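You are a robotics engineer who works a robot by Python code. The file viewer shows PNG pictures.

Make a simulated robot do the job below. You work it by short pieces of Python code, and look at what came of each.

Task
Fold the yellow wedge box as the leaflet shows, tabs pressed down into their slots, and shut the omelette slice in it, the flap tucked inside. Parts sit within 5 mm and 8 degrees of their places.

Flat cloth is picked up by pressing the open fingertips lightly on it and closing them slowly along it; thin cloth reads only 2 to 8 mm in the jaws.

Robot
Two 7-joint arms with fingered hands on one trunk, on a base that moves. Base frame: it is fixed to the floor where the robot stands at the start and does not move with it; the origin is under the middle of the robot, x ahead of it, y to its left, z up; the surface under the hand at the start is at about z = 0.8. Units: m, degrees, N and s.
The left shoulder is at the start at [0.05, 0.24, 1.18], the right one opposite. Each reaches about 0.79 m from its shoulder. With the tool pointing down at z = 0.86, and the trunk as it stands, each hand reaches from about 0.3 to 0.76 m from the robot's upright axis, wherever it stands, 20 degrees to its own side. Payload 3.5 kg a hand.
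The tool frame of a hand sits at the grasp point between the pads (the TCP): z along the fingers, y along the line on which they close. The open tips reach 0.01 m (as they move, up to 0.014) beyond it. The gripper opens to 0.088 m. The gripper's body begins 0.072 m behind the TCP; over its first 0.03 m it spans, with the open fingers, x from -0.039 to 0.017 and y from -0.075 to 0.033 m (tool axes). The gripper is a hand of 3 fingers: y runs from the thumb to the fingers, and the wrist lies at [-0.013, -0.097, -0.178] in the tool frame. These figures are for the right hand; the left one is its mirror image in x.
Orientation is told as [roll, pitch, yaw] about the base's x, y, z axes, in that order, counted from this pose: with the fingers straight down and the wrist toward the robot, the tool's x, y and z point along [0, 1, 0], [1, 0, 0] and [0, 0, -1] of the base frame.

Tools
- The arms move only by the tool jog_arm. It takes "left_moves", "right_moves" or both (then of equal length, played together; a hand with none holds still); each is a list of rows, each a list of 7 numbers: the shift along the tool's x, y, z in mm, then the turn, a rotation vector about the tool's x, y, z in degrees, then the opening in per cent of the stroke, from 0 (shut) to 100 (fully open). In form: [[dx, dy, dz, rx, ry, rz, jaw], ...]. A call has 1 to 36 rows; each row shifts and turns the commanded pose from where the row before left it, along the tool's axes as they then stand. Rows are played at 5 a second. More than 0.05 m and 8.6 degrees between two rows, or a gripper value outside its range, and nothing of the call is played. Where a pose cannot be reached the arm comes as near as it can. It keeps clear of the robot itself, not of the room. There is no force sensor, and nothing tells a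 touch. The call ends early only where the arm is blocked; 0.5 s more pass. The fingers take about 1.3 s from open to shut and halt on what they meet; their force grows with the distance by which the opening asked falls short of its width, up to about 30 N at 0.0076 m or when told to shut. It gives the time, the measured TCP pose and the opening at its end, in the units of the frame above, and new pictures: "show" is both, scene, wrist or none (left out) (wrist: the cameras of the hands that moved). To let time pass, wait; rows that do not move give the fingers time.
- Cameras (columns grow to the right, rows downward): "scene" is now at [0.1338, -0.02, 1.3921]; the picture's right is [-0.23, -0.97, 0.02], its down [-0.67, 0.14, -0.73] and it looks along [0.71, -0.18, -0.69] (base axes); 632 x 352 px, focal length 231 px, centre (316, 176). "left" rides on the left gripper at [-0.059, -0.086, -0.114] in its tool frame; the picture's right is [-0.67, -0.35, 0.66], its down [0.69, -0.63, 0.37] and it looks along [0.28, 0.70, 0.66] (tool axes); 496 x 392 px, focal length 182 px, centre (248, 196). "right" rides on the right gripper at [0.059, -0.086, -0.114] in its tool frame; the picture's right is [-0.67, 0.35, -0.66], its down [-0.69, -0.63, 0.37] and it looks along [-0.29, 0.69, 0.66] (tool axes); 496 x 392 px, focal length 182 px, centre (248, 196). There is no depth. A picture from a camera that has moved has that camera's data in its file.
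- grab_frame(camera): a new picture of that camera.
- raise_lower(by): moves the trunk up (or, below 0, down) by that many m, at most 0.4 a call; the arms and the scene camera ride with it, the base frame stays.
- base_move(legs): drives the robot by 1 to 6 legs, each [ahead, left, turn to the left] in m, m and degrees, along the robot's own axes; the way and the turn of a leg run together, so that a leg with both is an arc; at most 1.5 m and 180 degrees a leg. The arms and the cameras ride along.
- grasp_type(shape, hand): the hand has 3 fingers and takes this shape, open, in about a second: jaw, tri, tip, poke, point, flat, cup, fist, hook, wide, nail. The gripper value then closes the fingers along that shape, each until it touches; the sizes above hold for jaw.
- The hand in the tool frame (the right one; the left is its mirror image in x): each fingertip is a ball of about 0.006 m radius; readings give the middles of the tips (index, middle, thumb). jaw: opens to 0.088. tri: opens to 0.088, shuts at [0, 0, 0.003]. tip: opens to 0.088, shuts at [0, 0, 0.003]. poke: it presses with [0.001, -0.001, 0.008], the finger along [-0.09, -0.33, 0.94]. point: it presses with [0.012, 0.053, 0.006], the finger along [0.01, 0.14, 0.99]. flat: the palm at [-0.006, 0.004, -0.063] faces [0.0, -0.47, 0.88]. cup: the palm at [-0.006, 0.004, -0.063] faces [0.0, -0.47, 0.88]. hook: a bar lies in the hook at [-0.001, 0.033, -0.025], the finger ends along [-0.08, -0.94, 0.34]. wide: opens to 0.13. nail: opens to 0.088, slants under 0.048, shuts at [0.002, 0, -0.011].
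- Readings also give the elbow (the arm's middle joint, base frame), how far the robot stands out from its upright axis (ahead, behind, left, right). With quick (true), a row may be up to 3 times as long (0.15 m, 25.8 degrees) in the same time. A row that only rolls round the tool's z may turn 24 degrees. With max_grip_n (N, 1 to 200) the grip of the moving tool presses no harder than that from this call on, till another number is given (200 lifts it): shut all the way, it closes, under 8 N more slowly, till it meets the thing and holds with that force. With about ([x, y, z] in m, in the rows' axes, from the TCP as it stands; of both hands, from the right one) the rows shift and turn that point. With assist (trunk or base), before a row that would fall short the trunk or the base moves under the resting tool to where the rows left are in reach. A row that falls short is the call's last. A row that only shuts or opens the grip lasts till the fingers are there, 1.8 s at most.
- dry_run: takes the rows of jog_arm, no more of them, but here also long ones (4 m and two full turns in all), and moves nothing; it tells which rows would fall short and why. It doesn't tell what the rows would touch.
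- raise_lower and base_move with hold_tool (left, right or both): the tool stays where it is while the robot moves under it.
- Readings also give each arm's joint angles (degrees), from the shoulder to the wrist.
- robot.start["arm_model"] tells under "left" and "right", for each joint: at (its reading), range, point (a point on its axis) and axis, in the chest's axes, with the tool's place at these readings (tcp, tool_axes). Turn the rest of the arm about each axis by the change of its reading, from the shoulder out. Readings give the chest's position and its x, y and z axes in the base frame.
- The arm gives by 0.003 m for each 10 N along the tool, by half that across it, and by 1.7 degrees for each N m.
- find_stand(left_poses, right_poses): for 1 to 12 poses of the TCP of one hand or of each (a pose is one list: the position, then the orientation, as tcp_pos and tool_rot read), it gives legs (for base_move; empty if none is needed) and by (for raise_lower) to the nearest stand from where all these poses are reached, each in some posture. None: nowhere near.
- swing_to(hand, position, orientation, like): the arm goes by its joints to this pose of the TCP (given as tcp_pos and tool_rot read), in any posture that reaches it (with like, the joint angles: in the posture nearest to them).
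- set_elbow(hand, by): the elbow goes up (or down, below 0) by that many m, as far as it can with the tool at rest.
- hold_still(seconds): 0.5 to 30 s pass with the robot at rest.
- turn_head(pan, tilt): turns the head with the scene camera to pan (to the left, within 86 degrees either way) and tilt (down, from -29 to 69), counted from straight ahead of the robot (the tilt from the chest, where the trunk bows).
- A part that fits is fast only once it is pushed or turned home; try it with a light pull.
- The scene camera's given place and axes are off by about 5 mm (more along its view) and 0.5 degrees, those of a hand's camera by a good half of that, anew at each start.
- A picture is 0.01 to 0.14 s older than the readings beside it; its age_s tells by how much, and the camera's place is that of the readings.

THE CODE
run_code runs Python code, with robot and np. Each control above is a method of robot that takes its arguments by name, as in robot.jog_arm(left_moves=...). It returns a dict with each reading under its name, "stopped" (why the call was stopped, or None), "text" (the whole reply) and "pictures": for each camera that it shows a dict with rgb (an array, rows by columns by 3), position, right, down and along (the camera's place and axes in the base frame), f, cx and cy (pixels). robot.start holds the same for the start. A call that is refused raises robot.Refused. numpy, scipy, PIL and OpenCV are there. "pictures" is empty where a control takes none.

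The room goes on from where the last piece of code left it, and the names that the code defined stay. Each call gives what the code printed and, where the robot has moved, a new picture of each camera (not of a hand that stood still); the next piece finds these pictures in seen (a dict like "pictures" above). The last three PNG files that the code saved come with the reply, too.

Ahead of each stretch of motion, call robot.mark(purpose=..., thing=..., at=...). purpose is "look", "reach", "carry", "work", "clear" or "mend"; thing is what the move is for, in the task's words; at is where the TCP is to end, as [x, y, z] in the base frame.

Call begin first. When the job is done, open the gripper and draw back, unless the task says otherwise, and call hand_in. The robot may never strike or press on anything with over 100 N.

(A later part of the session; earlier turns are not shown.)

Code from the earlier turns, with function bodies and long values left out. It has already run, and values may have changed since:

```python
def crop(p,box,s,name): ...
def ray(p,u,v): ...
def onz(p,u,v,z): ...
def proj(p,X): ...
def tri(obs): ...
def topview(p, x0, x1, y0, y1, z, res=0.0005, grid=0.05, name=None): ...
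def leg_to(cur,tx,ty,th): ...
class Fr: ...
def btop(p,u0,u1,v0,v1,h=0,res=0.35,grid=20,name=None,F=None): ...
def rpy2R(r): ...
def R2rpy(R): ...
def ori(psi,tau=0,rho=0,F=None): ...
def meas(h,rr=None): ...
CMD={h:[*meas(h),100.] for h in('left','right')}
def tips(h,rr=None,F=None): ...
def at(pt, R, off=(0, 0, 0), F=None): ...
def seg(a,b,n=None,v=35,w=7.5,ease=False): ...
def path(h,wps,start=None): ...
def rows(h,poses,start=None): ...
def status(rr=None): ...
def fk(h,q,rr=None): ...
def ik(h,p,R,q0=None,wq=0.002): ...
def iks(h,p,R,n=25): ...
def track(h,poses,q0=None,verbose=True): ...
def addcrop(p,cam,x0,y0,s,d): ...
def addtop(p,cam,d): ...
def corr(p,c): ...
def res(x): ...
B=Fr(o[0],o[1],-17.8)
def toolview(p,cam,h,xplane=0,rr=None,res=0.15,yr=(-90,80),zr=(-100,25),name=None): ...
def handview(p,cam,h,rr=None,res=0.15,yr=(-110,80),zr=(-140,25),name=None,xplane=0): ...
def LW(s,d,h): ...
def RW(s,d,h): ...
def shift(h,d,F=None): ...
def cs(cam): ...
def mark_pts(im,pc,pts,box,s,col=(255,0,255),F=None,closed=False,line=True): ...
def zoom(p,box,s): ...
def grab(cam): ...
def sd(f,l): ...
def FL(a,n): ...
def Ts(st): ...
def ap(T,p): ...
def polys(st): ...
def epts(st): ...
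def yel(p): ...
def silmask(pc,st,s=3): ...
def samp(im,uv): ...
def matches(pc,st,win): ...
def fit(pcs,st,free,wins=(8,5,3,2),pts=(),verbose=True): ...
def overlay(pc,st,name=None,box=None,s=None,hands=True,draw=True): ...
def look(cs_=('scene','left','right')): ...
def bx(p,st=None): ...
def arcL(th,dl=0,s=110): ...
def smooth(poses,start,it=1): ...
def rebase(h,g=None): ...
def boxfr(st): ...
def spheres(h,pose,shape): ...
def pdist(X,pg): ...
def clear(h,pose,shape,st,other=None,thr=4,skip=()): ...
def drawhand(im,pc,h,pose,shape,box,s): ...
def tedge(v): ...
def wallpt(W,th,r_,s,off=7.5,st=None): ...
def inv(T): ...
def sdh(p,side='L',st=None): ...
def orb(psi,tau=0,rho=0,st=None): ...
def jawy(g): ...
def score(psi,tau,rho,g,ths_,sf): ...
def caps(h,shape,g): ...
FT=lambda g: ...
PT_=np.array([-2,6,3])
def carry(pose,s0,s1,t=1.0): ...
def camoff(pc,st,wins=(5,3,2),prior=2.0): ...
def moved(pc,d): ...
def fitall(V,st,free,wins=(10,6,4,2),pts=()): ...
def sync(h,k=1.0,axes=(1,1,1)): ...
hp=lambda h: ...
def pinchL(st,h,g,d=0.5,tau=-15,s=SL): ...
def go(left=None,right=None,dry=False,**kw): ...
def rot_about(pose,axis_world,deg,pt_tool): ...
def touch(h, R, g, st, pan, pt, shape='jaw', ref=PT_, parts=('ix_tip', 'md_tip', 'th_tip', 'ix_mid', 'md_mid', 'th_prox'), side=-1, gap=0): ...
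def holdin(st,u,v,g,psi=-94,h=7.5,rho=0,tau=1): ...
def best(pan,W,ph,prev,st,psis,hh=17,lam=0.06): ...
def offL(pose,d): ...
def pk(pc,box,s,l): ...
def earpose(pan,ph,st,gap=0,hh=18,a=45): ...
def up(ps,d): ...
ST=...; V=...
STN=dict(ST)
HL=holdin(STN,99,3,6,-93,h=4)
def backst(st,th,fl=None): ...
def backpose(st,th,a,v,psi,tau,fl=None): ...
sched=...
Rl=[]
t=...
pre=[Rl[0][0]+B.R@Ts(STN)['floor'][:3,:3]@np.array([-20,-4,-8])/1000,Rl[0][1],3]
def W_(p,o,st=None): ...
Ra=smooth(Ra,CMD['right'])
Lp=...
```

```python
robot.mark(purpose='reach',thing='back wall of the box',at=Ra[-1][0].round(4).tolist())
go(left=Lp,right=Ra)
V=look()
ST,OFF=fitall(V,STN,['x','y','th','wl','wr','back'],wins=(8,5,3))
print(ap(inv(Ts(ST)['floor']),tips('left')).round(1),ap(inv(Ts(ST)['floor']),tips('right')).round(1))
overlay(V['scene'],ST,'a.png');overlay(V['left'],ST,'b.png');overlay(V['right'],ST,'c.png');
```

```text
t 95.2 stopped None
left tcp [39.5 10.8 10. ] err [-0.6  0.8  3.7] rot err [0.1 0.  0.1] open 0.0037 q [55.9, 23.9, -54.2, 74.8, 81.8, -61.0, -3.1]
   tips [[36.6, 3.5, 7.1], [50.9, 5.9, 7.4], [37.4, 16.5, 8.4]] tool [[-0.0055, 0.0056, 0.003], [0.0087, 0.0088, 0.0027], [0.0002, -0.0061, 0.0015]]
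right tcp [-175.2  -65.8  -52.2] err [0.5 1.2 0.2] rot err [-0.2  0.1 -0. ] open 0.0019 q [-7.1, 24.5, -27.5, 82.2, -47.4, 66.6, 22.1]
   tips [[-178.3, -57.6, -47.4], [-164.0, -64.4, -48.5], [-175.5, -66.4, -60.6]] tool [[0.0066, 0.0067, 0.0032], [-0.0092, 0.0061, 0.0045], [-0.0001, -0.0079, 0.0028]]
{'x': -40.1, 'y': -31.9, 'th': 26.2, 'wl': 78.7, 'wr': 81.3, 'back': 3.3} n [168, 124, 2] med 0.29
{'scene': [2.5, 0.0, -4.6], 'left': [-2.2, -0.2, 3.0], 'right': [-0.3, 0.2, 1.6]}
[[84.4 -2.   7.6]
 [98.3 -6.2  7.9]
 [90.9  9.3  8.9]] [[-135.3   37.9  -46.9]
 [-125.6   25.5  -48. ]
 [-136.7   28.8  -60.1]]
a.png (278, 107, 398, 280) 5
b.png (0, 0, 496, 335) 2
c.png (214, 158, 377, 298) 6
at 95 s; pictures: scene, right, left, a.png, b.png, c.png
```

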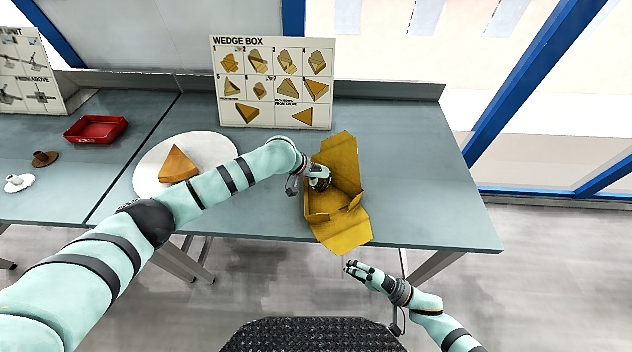

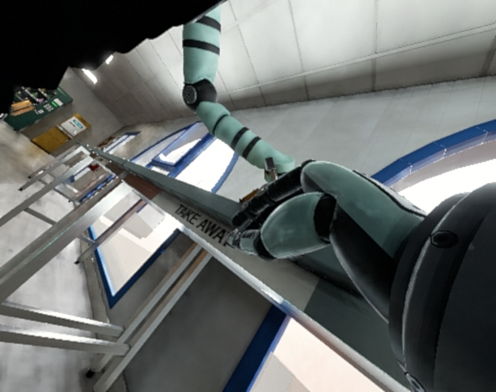

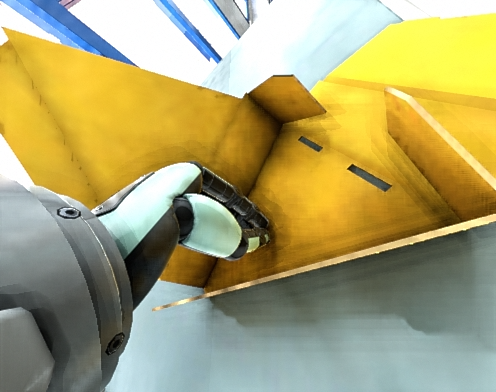

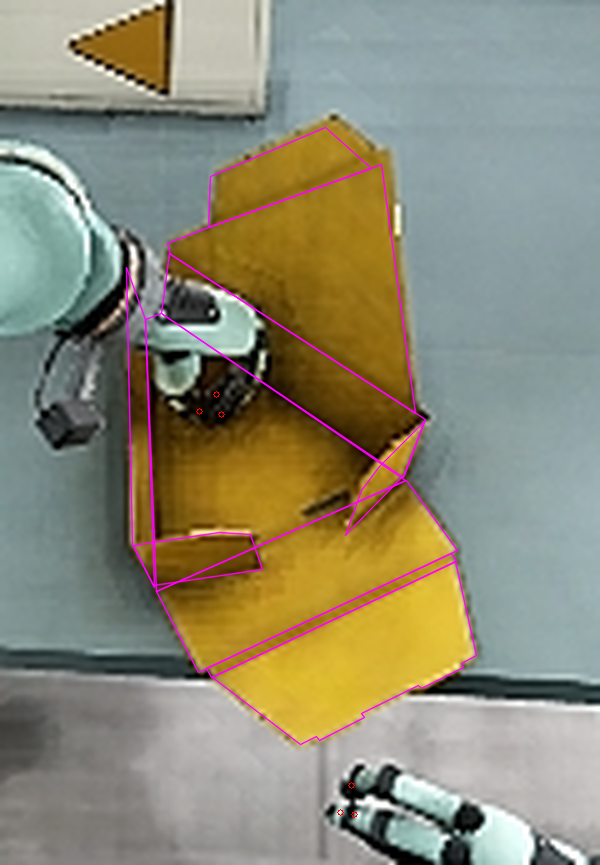

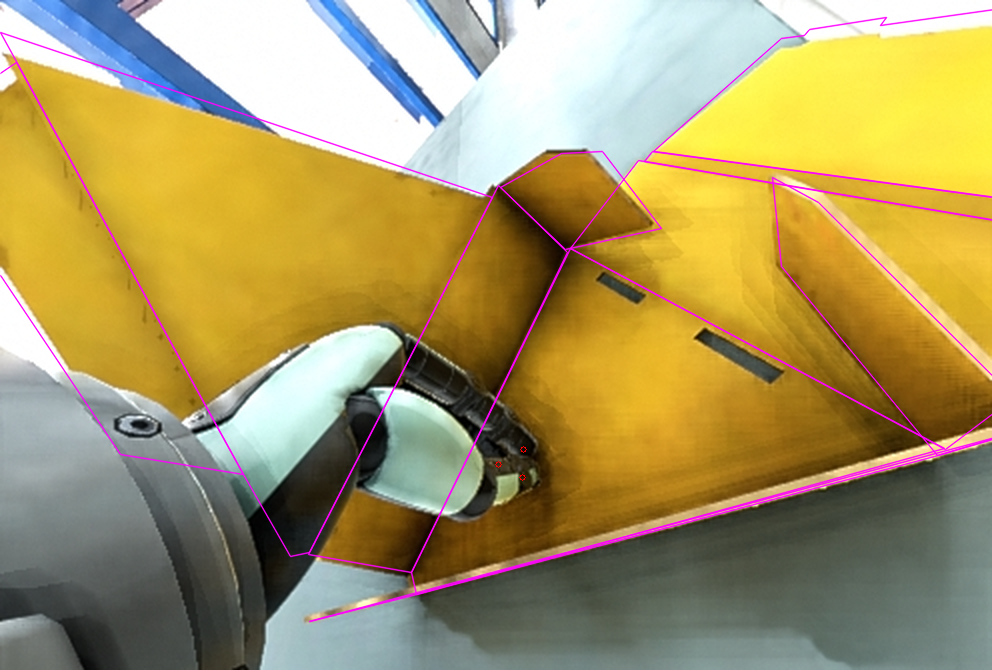

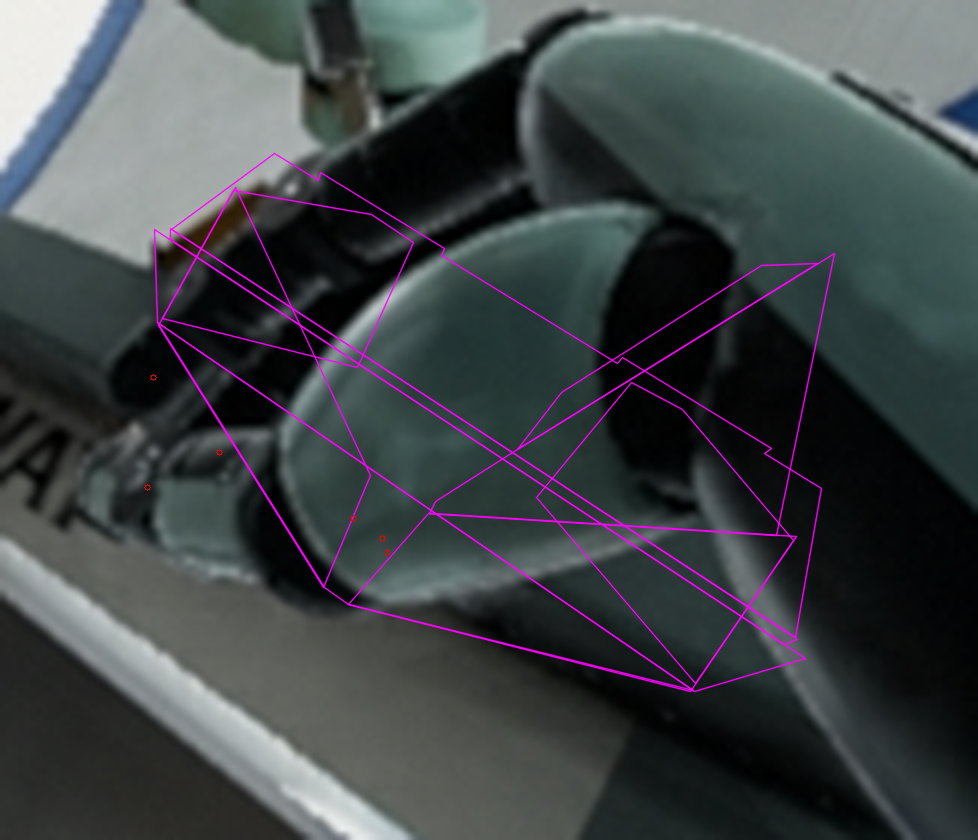

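```python
t=dict(ST);t.update(back=0,wr=77,wl=78)
ST=fit([V['left'],V['scene']],t,['x','y','th','wl','wr','el','er'],wins=(8,5,3,2))
print(ap(inv(Ts(ST)['floor']),tips('left')).round(1))
Lnow=[*meas('left'),6]
Rl=[]
for th,a,v,psi,tau in sched:
    ps,t,off=backpose(ST,th,a,v,psi,tau);Rl.append(ps)
    print(th,round(off),ap(inv(Ts(ST)['floor']),B.l(ps[0])).round(),clear('right',ps,'jaw',t,('left',Lnow,'jaw'),thr=7))
Rl=seg(CMD['right'],Rl[0],n=2)[:1]+Rl[:1]+seg(Rl[0],Rl[1],n=2)+Rl[2:]
rr=go(right=Rl,dry=True)
if 'every row' in rr['text']:
    robot.mark(purpose='work',thing='back wall of the box',at=Rl[-1][0].round(4).tolist())
    go(left=[[shift('left',(0,0,-1.5)),CMD['left'][1],6]],right=Rl)
    V=look();t=backst(ST,88)
    ST=fit(list(V.values()),t,['x','y','th','wl','wr','back','inner'],wins=(8,5,3,2))
    overlay(V['scene'],ST,'a.png');overlay(V['left'],ST,'b.png');overlay(V['right'],ST,'c.png');
```

```text
{'x': -39.7, 'y': -31.3, 'th': 26.2, 'wl': 78.6, 'wr': 78.5, 'el': 91.0, 'er': 91.2} n [125, 169] med 0.32
[[83.8 -2.5  7.6]
 [97.7 -6.7  7.9]
 [90.3  8.8  8.9]]
0 40 [-109.   29.  -44.] {'ix_prox:inner': 6.6, 'md_mid:inner': 1.9, 'md_prox:inner': 0.9}
7 26 [-112.   28.  -13.] {'ix_mid:inner': 6.8, 'md_mid:inner': 0.8, 'md_prox:inner': 5.7}
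17 21 [-107.   26.   17.] {'md_mid:inner': 0.8, 'md_tip:inner': 4.0}
29 14 [-91.  23.  47.] {'ix_mid:inner': 6.8, 'md_mid:inner': 0.8, 'md_tip:inner': 2.0}
42 12 [-68.  19.  66.] {'md_mid:inner': 4.0, 'md_tip:inner': 0.8}
56 11 [-44.  16.  77.] {'ix_tip:inner': 6.2, 'md_tip:inner': 0.8}
69 10 [-25.  12.  83.] {'ix_tip:inner': 4.9, 'md_tip:inner': 0.8}
81 9 [-6. 10. 85.] {'ix_tip:inner': 3.7, 'md_tip:inner': 0.8, 'th_tip:inner': 6.0}
91 9 [ 9.  7. 83.] {'ix_tip:inner': 2.7, 'md_tip:inner': 0.8, 'th_tip:inner': 4.0}
11 rows; every row is in reach
right fingertips at the last pose, as now bent (base frame): [[0.447, -0.383, 0.886], [0.452, -0.397, 0.885], [0.437, -0.392, 0.876]]
t 97.9 stopped None
left tcp [39.3  9.1 12.2] err [-0.8 -0.9  7.4] rot err [0.3 0.1 0.1] open 0.0051 q [56.2, 23.8, -54.3, 74.7, 81.8, -61.3, -2.7]
   tips [[37.3, -1.1, 8.9], [49.6, 4.5, 9.9], [35.5, 18.4, 8.7]] tool [[-0.0057, 0.0087, 0.0034], [0.0078, 0.0081, 0.0024], [-0.0001, -0.0101, 0.0034]]
right tcp [-36.1 -21.3  85.2] err [-1.6 -0.4  2.3] rot err [-0.2  0.1  0. ] open 0.0023 q [29.4, 45.2, -56.9, 122.4, -7.9, -46.1, 79.0]
   tips [[-33.8, -11.7, 86.8], [-24.5, -25.0, 86.8], [-39.8, -23.9, 78.1]] tool [[0.0066, 0.0067, 0.0032], [-0.0096, 0.0069, 0.0033], [-0.0001, -0.0079, 0.0028]]
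{'x': -41.0, 'y': -34.1, 'th': 27.9, 'wl': 71.3, 'wr': 72.4, 'back': 100.2, 'inner': -6.1} n [141, 95, 109] med 0.55
a.png (275, 103, 389, 251) 6
b.png (0, 23, 496, 352) 2
c.png (71, 148, 380, 385) 3
at 98 s; pictures: scene, right, a.png, b.png, c.png
```

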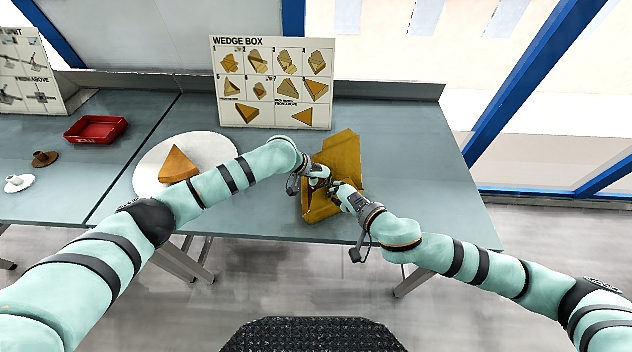

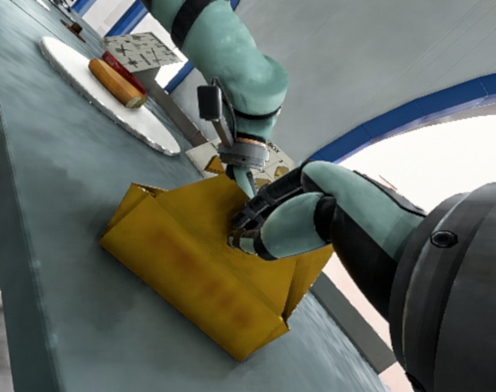

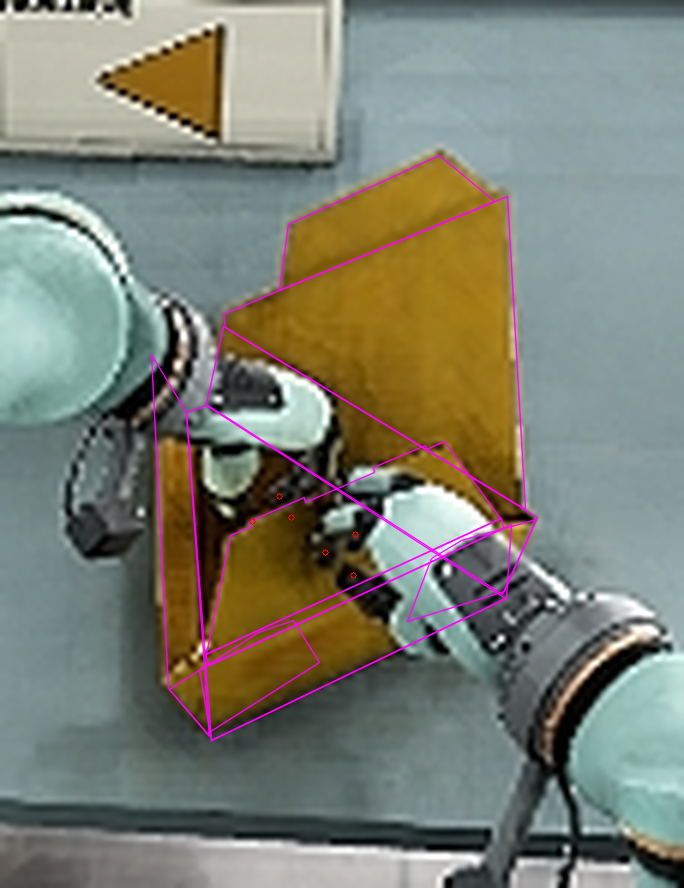

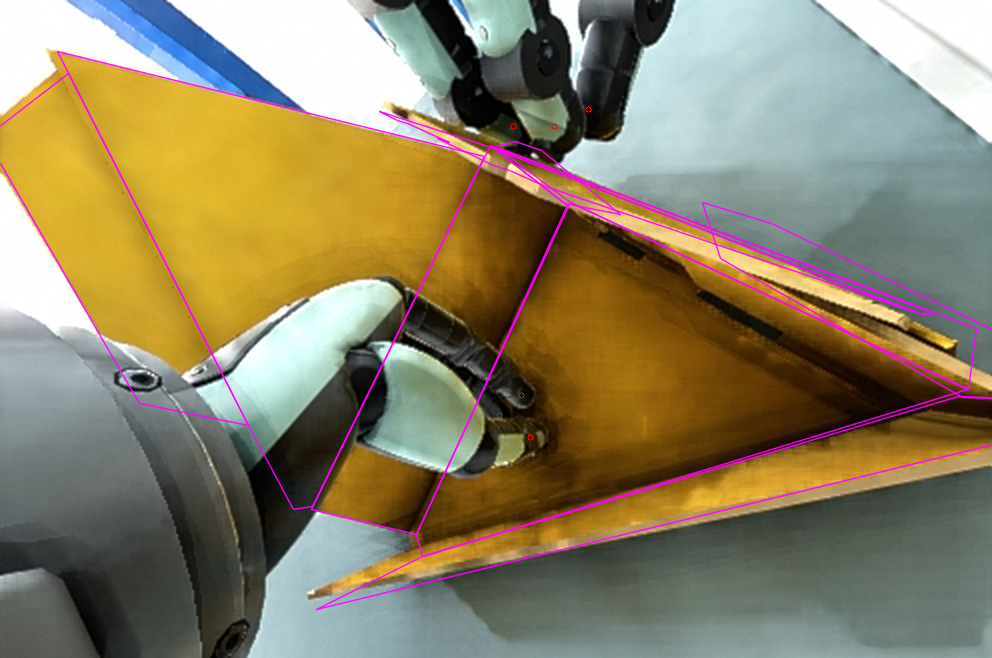

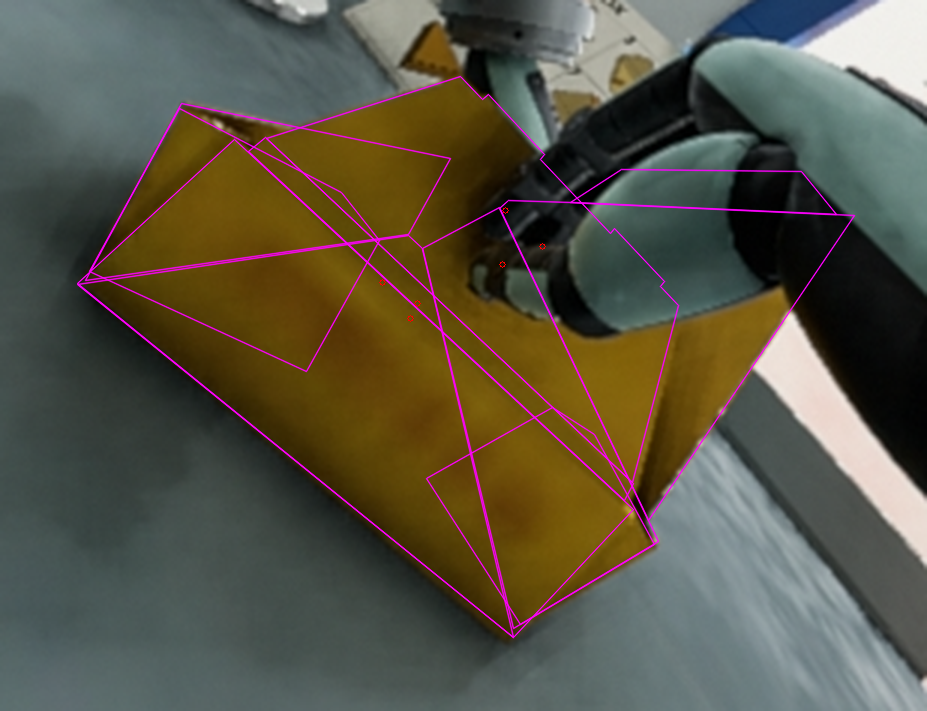

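```python
V=look()
overlay(V['left'],ST,'a.png',box=(180,30,496,260),s=4,draw=False)
overlay(V['scene'],ST,'b.png',box=(285,150,385,235),s=11,draw=False)
overlay(V['right'],ST,'c.png',box=(85,160,320,370),s=5,draw=False)
for c in V: print(c,B.l(V[c]['position']),ap(inv(Ts(ST)['floor']),B.l(V[c]['position'])).round())
```

```text
a.png (180, 30, 496, 260) 4
b.png (285, 150, 385, 235) 11
c.png (85, 160, 320, 370) 5
scene [-354.91011845   23.21897926  580.37295726] [-251.  198.  581.]
left [-46.41673055  66.48188565 126.90745745] [ 42.  91. 127.]
right [-183.87770875  -49.50137547  120.20420349] [-133.   53.  121.]
at 98 s; pictures: a.png, b.png, c.png
```

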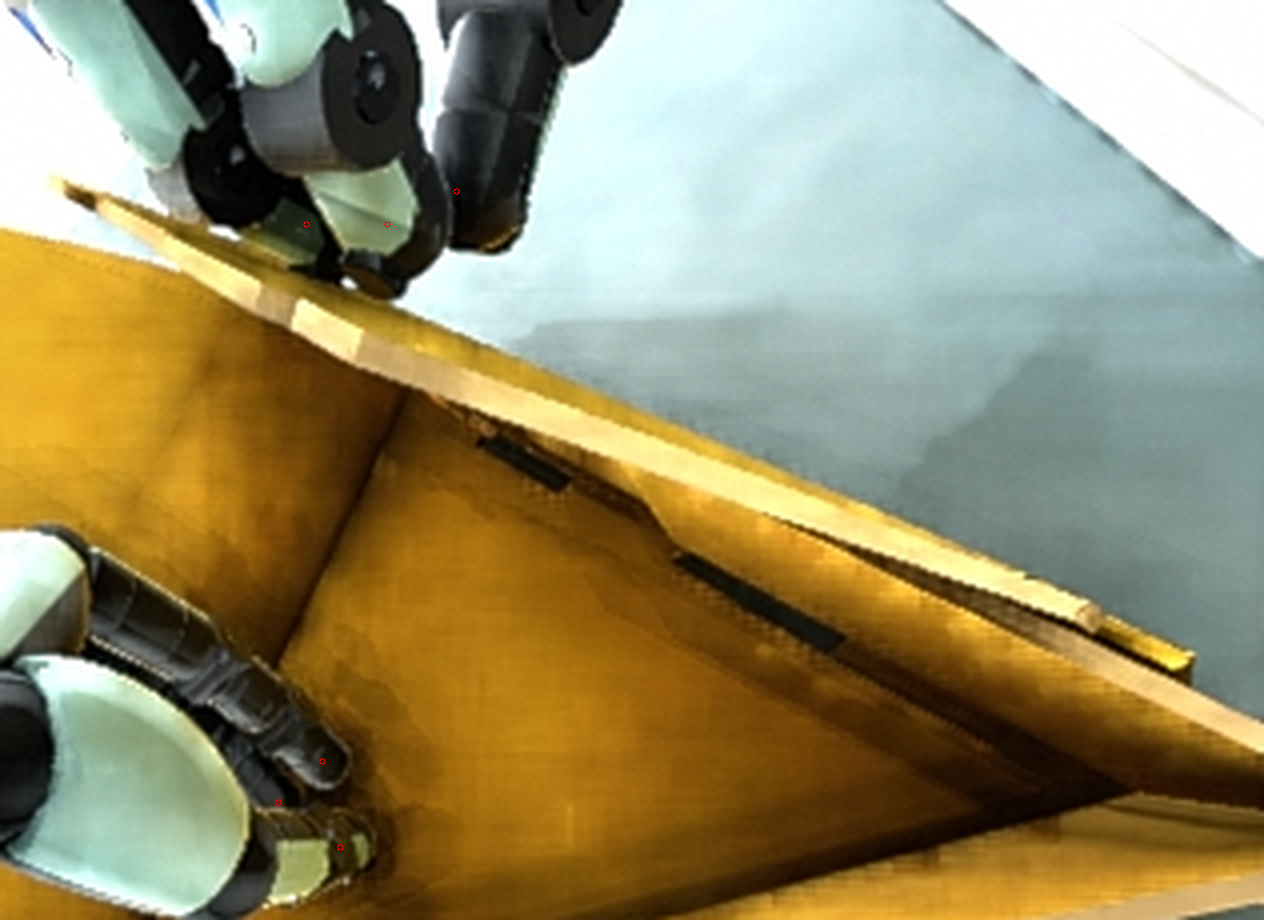

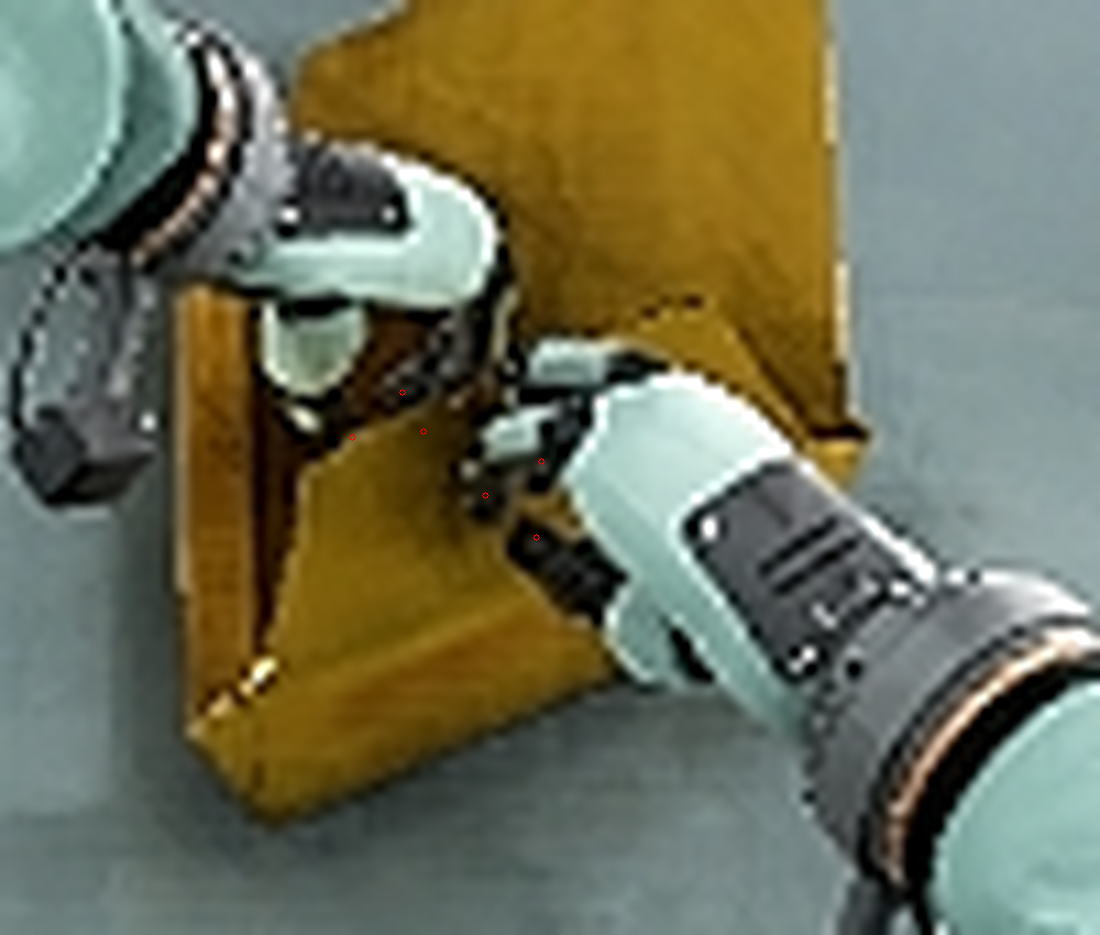

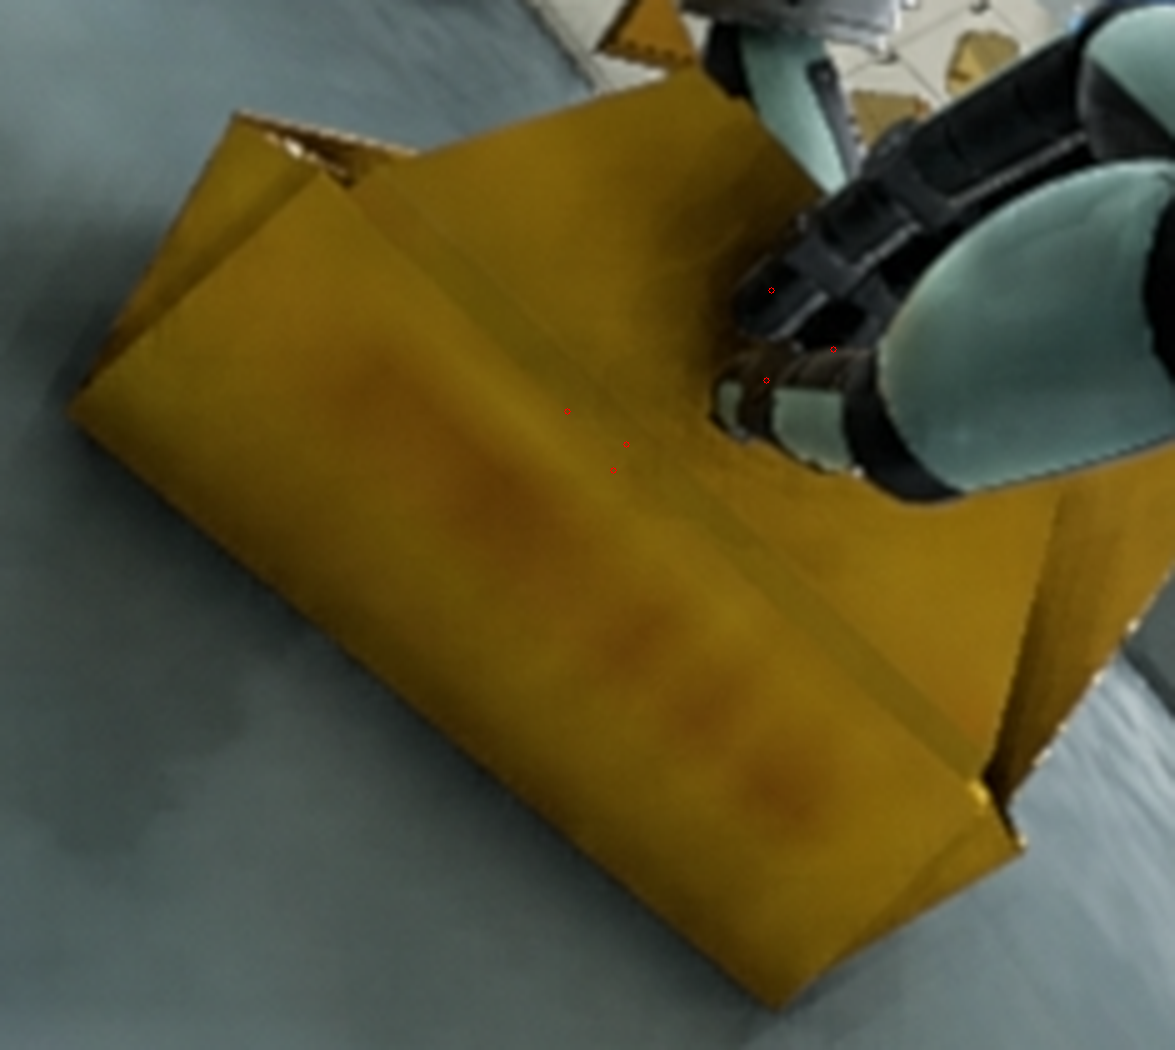

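```python
def foldpose(st,bk,gam,a,v,psi,tau,g=3,share=0.5,gap=0):
    t=dict(st);t.update(back=bk,strip=gam*share,inner=gam*(1-share),el=113,er=113)
    return touch('right',orb(psi,tau,0,st),g,t,'inner',(-57.8-a,v,0),parts=('ix_tip','md_tip','th_tip'),gap=gap),t
Lnow=[*meas('left'),6]
Rp=[]
for bk,gam,a,v,psi,tau in[(93,10,35,6,7,39),(92,10,43,6,5,40),(97,18,44,6,3,41),(97,32,42,6,2,40),(96,48,40,6,1,37),(94,66,39,6,0,33)]:
    ps,t=foldpose(ST,bk,gam,a,v,psi,tau);Rp.append(ps)
    print(gam,ap(inv(Ts(ST)['floor']),B.l(ps[0])).round(),clear('right',ps,'jaw',t,('left',Lnow,'jaw'),thr=7))
robot.mark(purpose='work',thing='end panel of the back wall (roll it over the ears)',at=Rp[-1][0].round(4).tolist())
go(right=Rp)
V=look();t.update(wl=72,wr=72)
ST=fit(list(V.values()),t,['x','y','th','wl','wr','back','inner'],wins=(8,5,3,2))
overlay(V['scene'],ST,'a.png',box=(285,140,385,235));overlay(V['left'],ST,'b.png',box=(150,20,496,290),s=3);overlay(V['right'],ST,'c.png');
```

```text
10 [-5.  7. 92.] {'ix_tip:inner': 2.9, 'md_tip:inner': 0.8}
10 [ -4.   7. 100.] {'ix_tip:inner': 2.4, 'md_tip:inner': 0.8}
18 [12.  8. 99.] {'ix_tip:inner': 1.9, 'md_tip:inner': 0.8}
32 [22.  8. 93.] {'ix_tip:inner': 1.7, 'md_tip:inner': 0.8, 'th_tip:inner': 3.8}
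48 [29.  8. 86.] {'ix_tip:inner': 1.8, 'md_tip:inner': 1.1, 'th_tip:inner': 0.8}
66 [33.  8. 80.] {'ix_tip:inner': 4.8, 'md_tip:inner': 4.3, 'th_tip:inner': 0.8}
t 99.7 stopped None
left tcp [40.7  8.2 11.5] err [ 0.5 -1.8  6.7] rot err [ 0.1  0.2 -0. ] open 0.0083 q [56.0, 23.8, -54.2, 74.7, 81.8, -61.0, -3.0]
   tips [[38.4, -0.3, 8.2], [51.0, 3.6, 9.2], [37.2, 17.8, 9.6]] tool [[-0.0053, 0.007, 0.0034], [0.0078, 0.0081, 0.0024], [0.0004, -0.0102, 0.0018]]
right tcp [-16.5 -10.9  81.3] err [-1.1  0.6  2.2] rot err [ 0.  -0.2  0.2] open 0.0024 q [33.1, 39.4, -56.5, 119.4, 2.0, -58.3, 78.3]
   tips [[-12.0, -2.7, 82.8], [-5.3, -15.8, 82.3], [-20.9, -13.4, 74.6]] tool [[0.0051, 0.0074, 0.0031], [-0.0096, 0.0069, 0.0033], [-0.0001, -0.0079, 0.0028]]
{'x': -41.6, 'y': -33.8, 'th': 26.1, 'wl': 69.4, 'wr': 75.4, 'back': 104.1, 'inner': 5.8} n [140, 72, 112] med 0.39
a.png (285, 140, 385, 235) 10
b.png (150, 20, 496, 290) 3
c.png (49, 155, 396, 392) 3
at 100 s; pictures: scene, right, left, a.png, b.png, c.png
```

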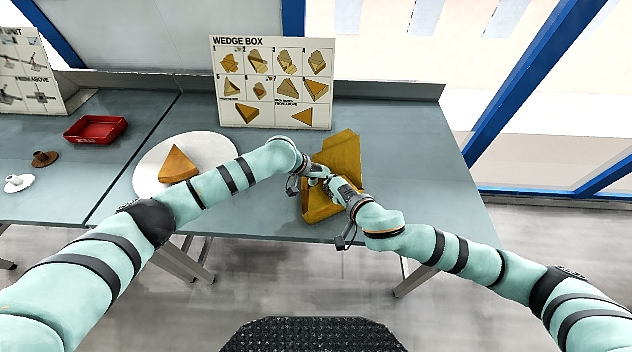

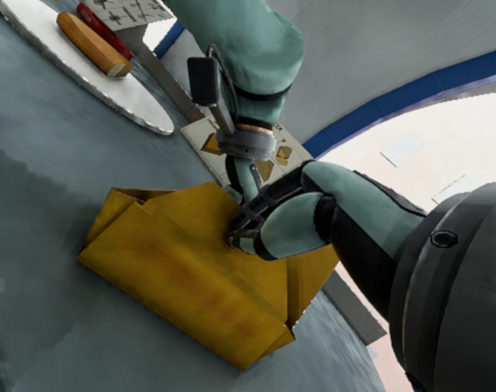

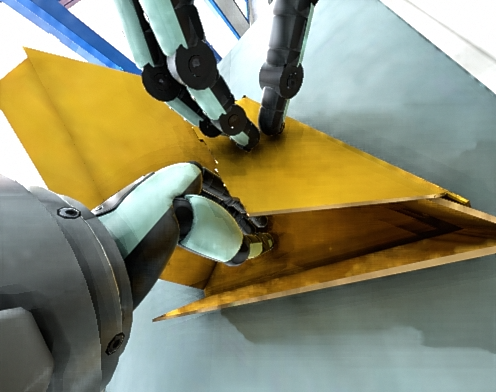

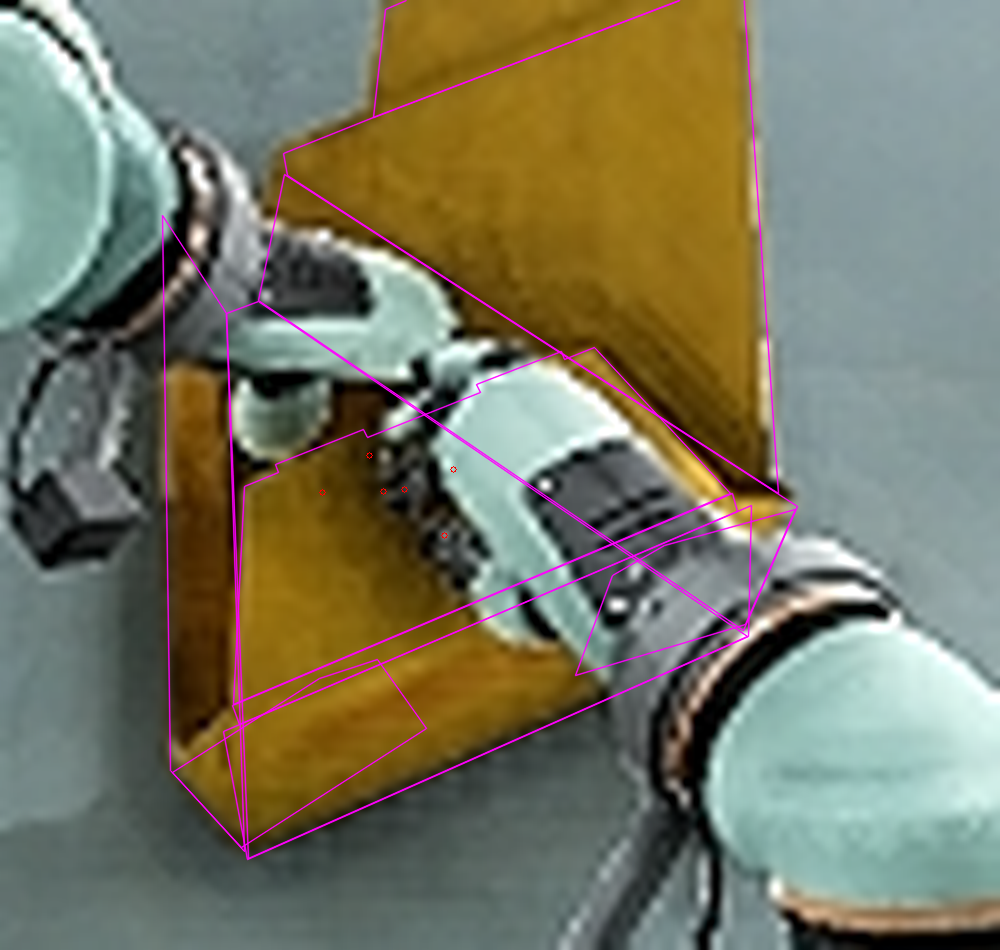

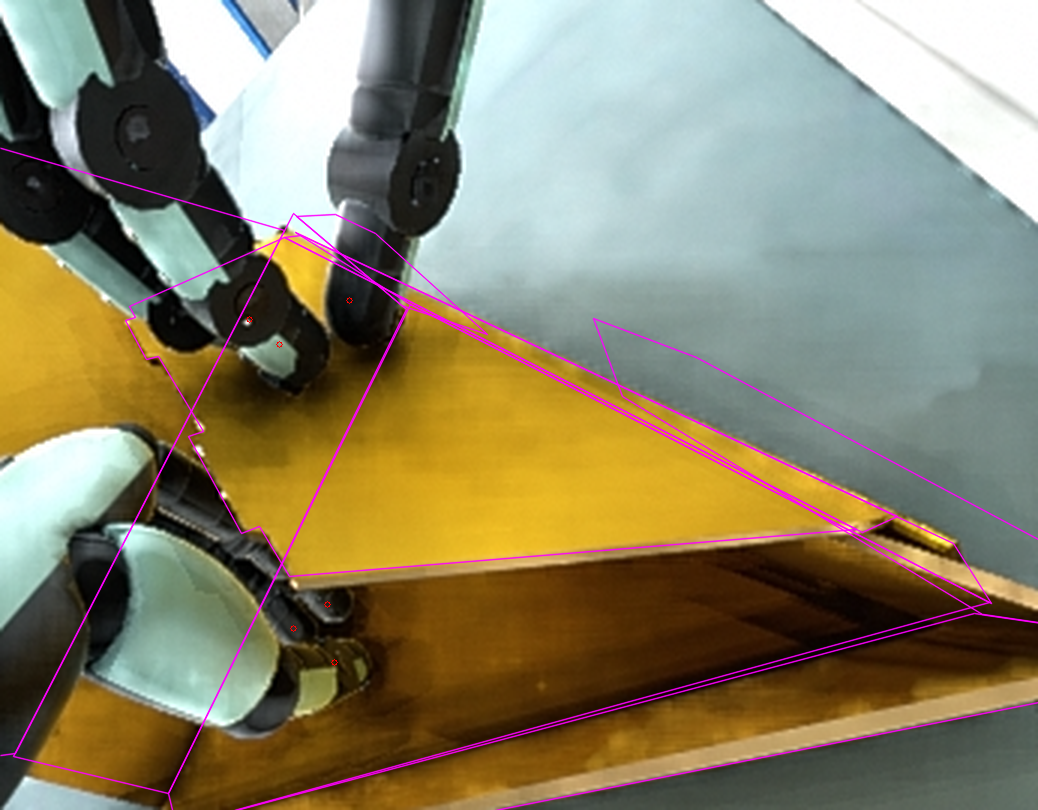

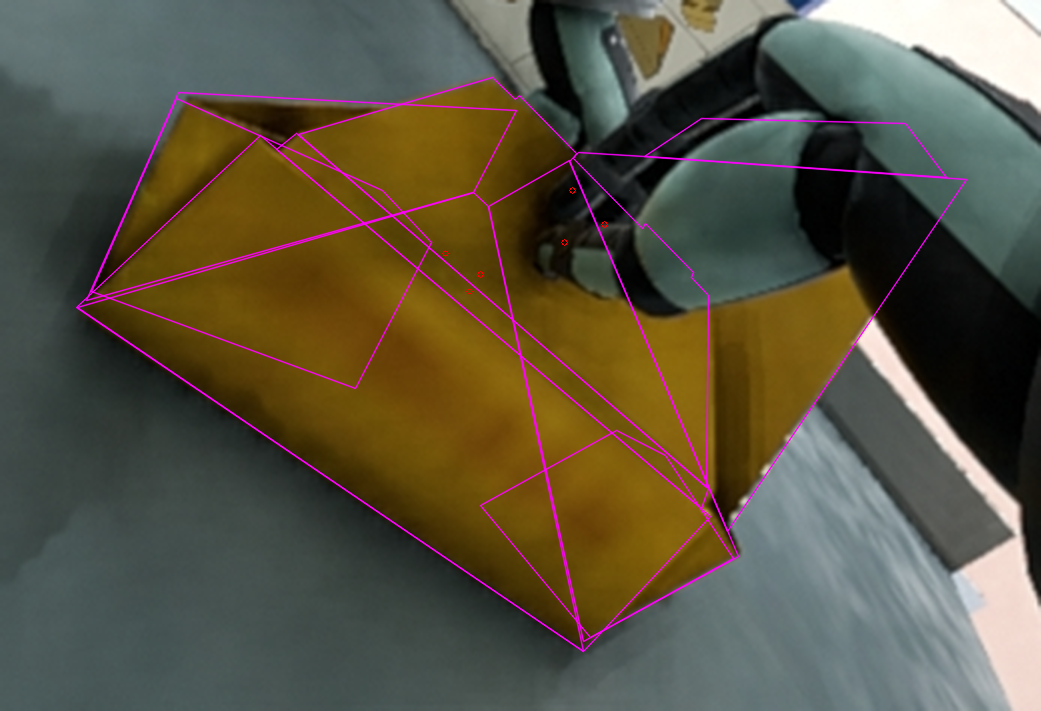

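```python
def straddle(f,t,v=4,st=None,psi=0):
    # finger tips' middle at f=(u,h), thumb tip at t=(u,h), box frame
    f=np.array(f,float);t=np.array(t,float);d=f-t;L=np.linalg.norm(d);tau=np.degrees(np.arctan2(d[1],d[0]))
    g=np.clip((L-13)/0.87,0,100);R=orb(psi,tau,0,st);m=(f+t)/2
    return [at(bx((m[0],v,m[1]+0.5),st),R,(0,0,2.7)),R,float(g)]
print(ap(inv(Ts(ST)['floor']),tips('right')).round(1),ap(inv(Ts(ST)['floor']),tips('left')).round(1))
seq=[((41,81),(22,69)),((42,81),(14,63)),((43,80),(6,57)),((44,79),(-2,51)),((45,78),(-8,45)),((46,76),(-10,41)),((47,72),(-10,38)),((48,66),(-10,34)),((48,60),(-10,30))]
Rp=[straddle(f,t,7) for f,t in seq]
Lr=rot_about(CMD['left'],CMD['left'][1][:,1],-7,(0,0,8));print((Lr[1][:,2]@B.R)@Ts(ST)['floor'][:3,:3])
Lp=seg(CMD['left'],Lr,n=4)
for ps,(bk,gam) in zip(Rp,[(104,39)]*5+[(102,46),(100,56),(97,70),(95,84)]):
    t=dict(ST);t.update(back=bk,strip=gam/2,inner=gam/2,el=120,er=120)
    print(round(ps[2]),clear('right',ps,'jaw',t,('left',Lr,'jaw'),thr=6),clear('left',Lr,'jaw',t,thr=6,skip=[(a,b) for a in('ix_tip','md_tip','th_tip') for b in('floor','table')]))
```

```text
[[40.3 14.9 83.3]
 [40.6  0.2 82.8]
 [27.6  9.3 75.1]] [[86.6 -5.1  8.7]
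 [99.6 -7.1  9.7]
 [93.5 11.7 10.1]]
[-0.12279388 -0.00859434 -0.99239498]
11 {'ix_tip:inner': -1.2, 'md_tip:inner': -1.7, 'th_tip:inner': 0.1} {}
23 {'ix_tip:inner': -1.8, 'md_tip:inner': -2.3, 'th_tip:back': 5.7, 'th_tip:inner': 0.4, 'th_tip:strip': 1.2} {}
35 {'ix_tip:inner': -3.2, 'md_tip:inner': -3.7, 'th_tip:back': 2.6, 'th_tip:inner': 2.9, 'th_tip:strip': 2.3} {}
47 {'ix_tip:inner': -4.6, 'md_tip:inner': -5.1} {}
57 {'ix_tip:inner': -6.0, 'md_tip:inner': -6.5} {}
61 {'ix_tip:inner': -6.2, 'md_tip:inner': -6.7} {}
61 {'ix_tip:inner': -5.8, 'md_tip:inner': -6.3} {}
61 {'ix_tip:inner': -5.3, 'md_tip:inner': -5.8} {}
60 {'ix_tip:inner': -3.2, 'md_tip:inner': -3.6, 'th_tip:back': 5.8} {}
at 100 s; pictures: none, as the robot has not moved
```

```python
robot.mark(purpose='work',thing='end panel of the back wall (roll it over the ears)',at=Rp[-1][0].round(4).tolist())
go(left=Lp,right=Rp)
V=look();t=dict(ST);t.update(back=98,strip=40,inner=40,wl=78,wr=78)
ST=fit(list(V.values()),t,['x','y','th','wl','wr','back','inner'],wins=(10,8,5,3,2))
print(ap(inv(Ts(ST)['floor']),tips('right')).round(1),ap(inv(Ts(ST)['floor']),tips('left')).round(1))
overlay(V['scene'],ST,'a.png',box=(285,140,385,235),draw=False);overlay(V['left'],ST,'b.png',box=(150,0,496,290),s=3);overlay(V['right'],ST,'c.png');
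```

```text
t 101.9 stopped None
left tcp [41.7  7.5 12.4] err [ 0.6 -2.9  7.7] rot err [-0.  -0.4 -0.2] open 0.0057 q [57.1, 22.1, -52.2, 67.8, 92.1, -63.6, -8.8]
   tips [[39.4, -2.0, 10.5], [51.9, 3.3, 8.9], [37.8, 17.5, 9.2]] tool [[-0.0053, 0.0079, 0.0027], [0.0083, 0.0076, 0.0027], [0.0005, -0.0108, 0.0029]]
right tcp [-30.1 -19.5  57.5] err [-1.4  0.3 10.1] rot err [ 0.8 -1.4  0.2] open 0.0599 q [30.6, 38.5, -56.8, 119.1, 4.1, -61.7, 77.9]
   tips [[-3.8, -1.6, 71.3], [6.1, -11.1, 74.4], [-55.0, -31.4, 39.5]] tool [[0.0044, 0.0343, 0.0032], [-0.0085, 0.0399, 0.0028], [0.0003, -0.0328, 0.0024]]
{'x': -40.2, 'y': -33.4, 'th': 27.9, 'wl': 71.3, 'wr': 71.3, 'back': 95.6, 'inner': 34.5} n [138, 46, 110] med 0.56
[[ 47.1  11.   71.8]
 [ 51.4  -2.   74.9]
 [-12.1   8.7  40. ]] [[ 85.1  -9.6  11. ]
 [ 98.5 -10.7   9.4]
 [ 92.8   8.4   9.7]]
a.png (285, 140, 385, 235) 10
b.png (150, 0, 496, 290) 3
c.png (89, 132, 408, 352) 3
at 102 s; pictures: scene, right, left, a.png, b.png, c.png
```

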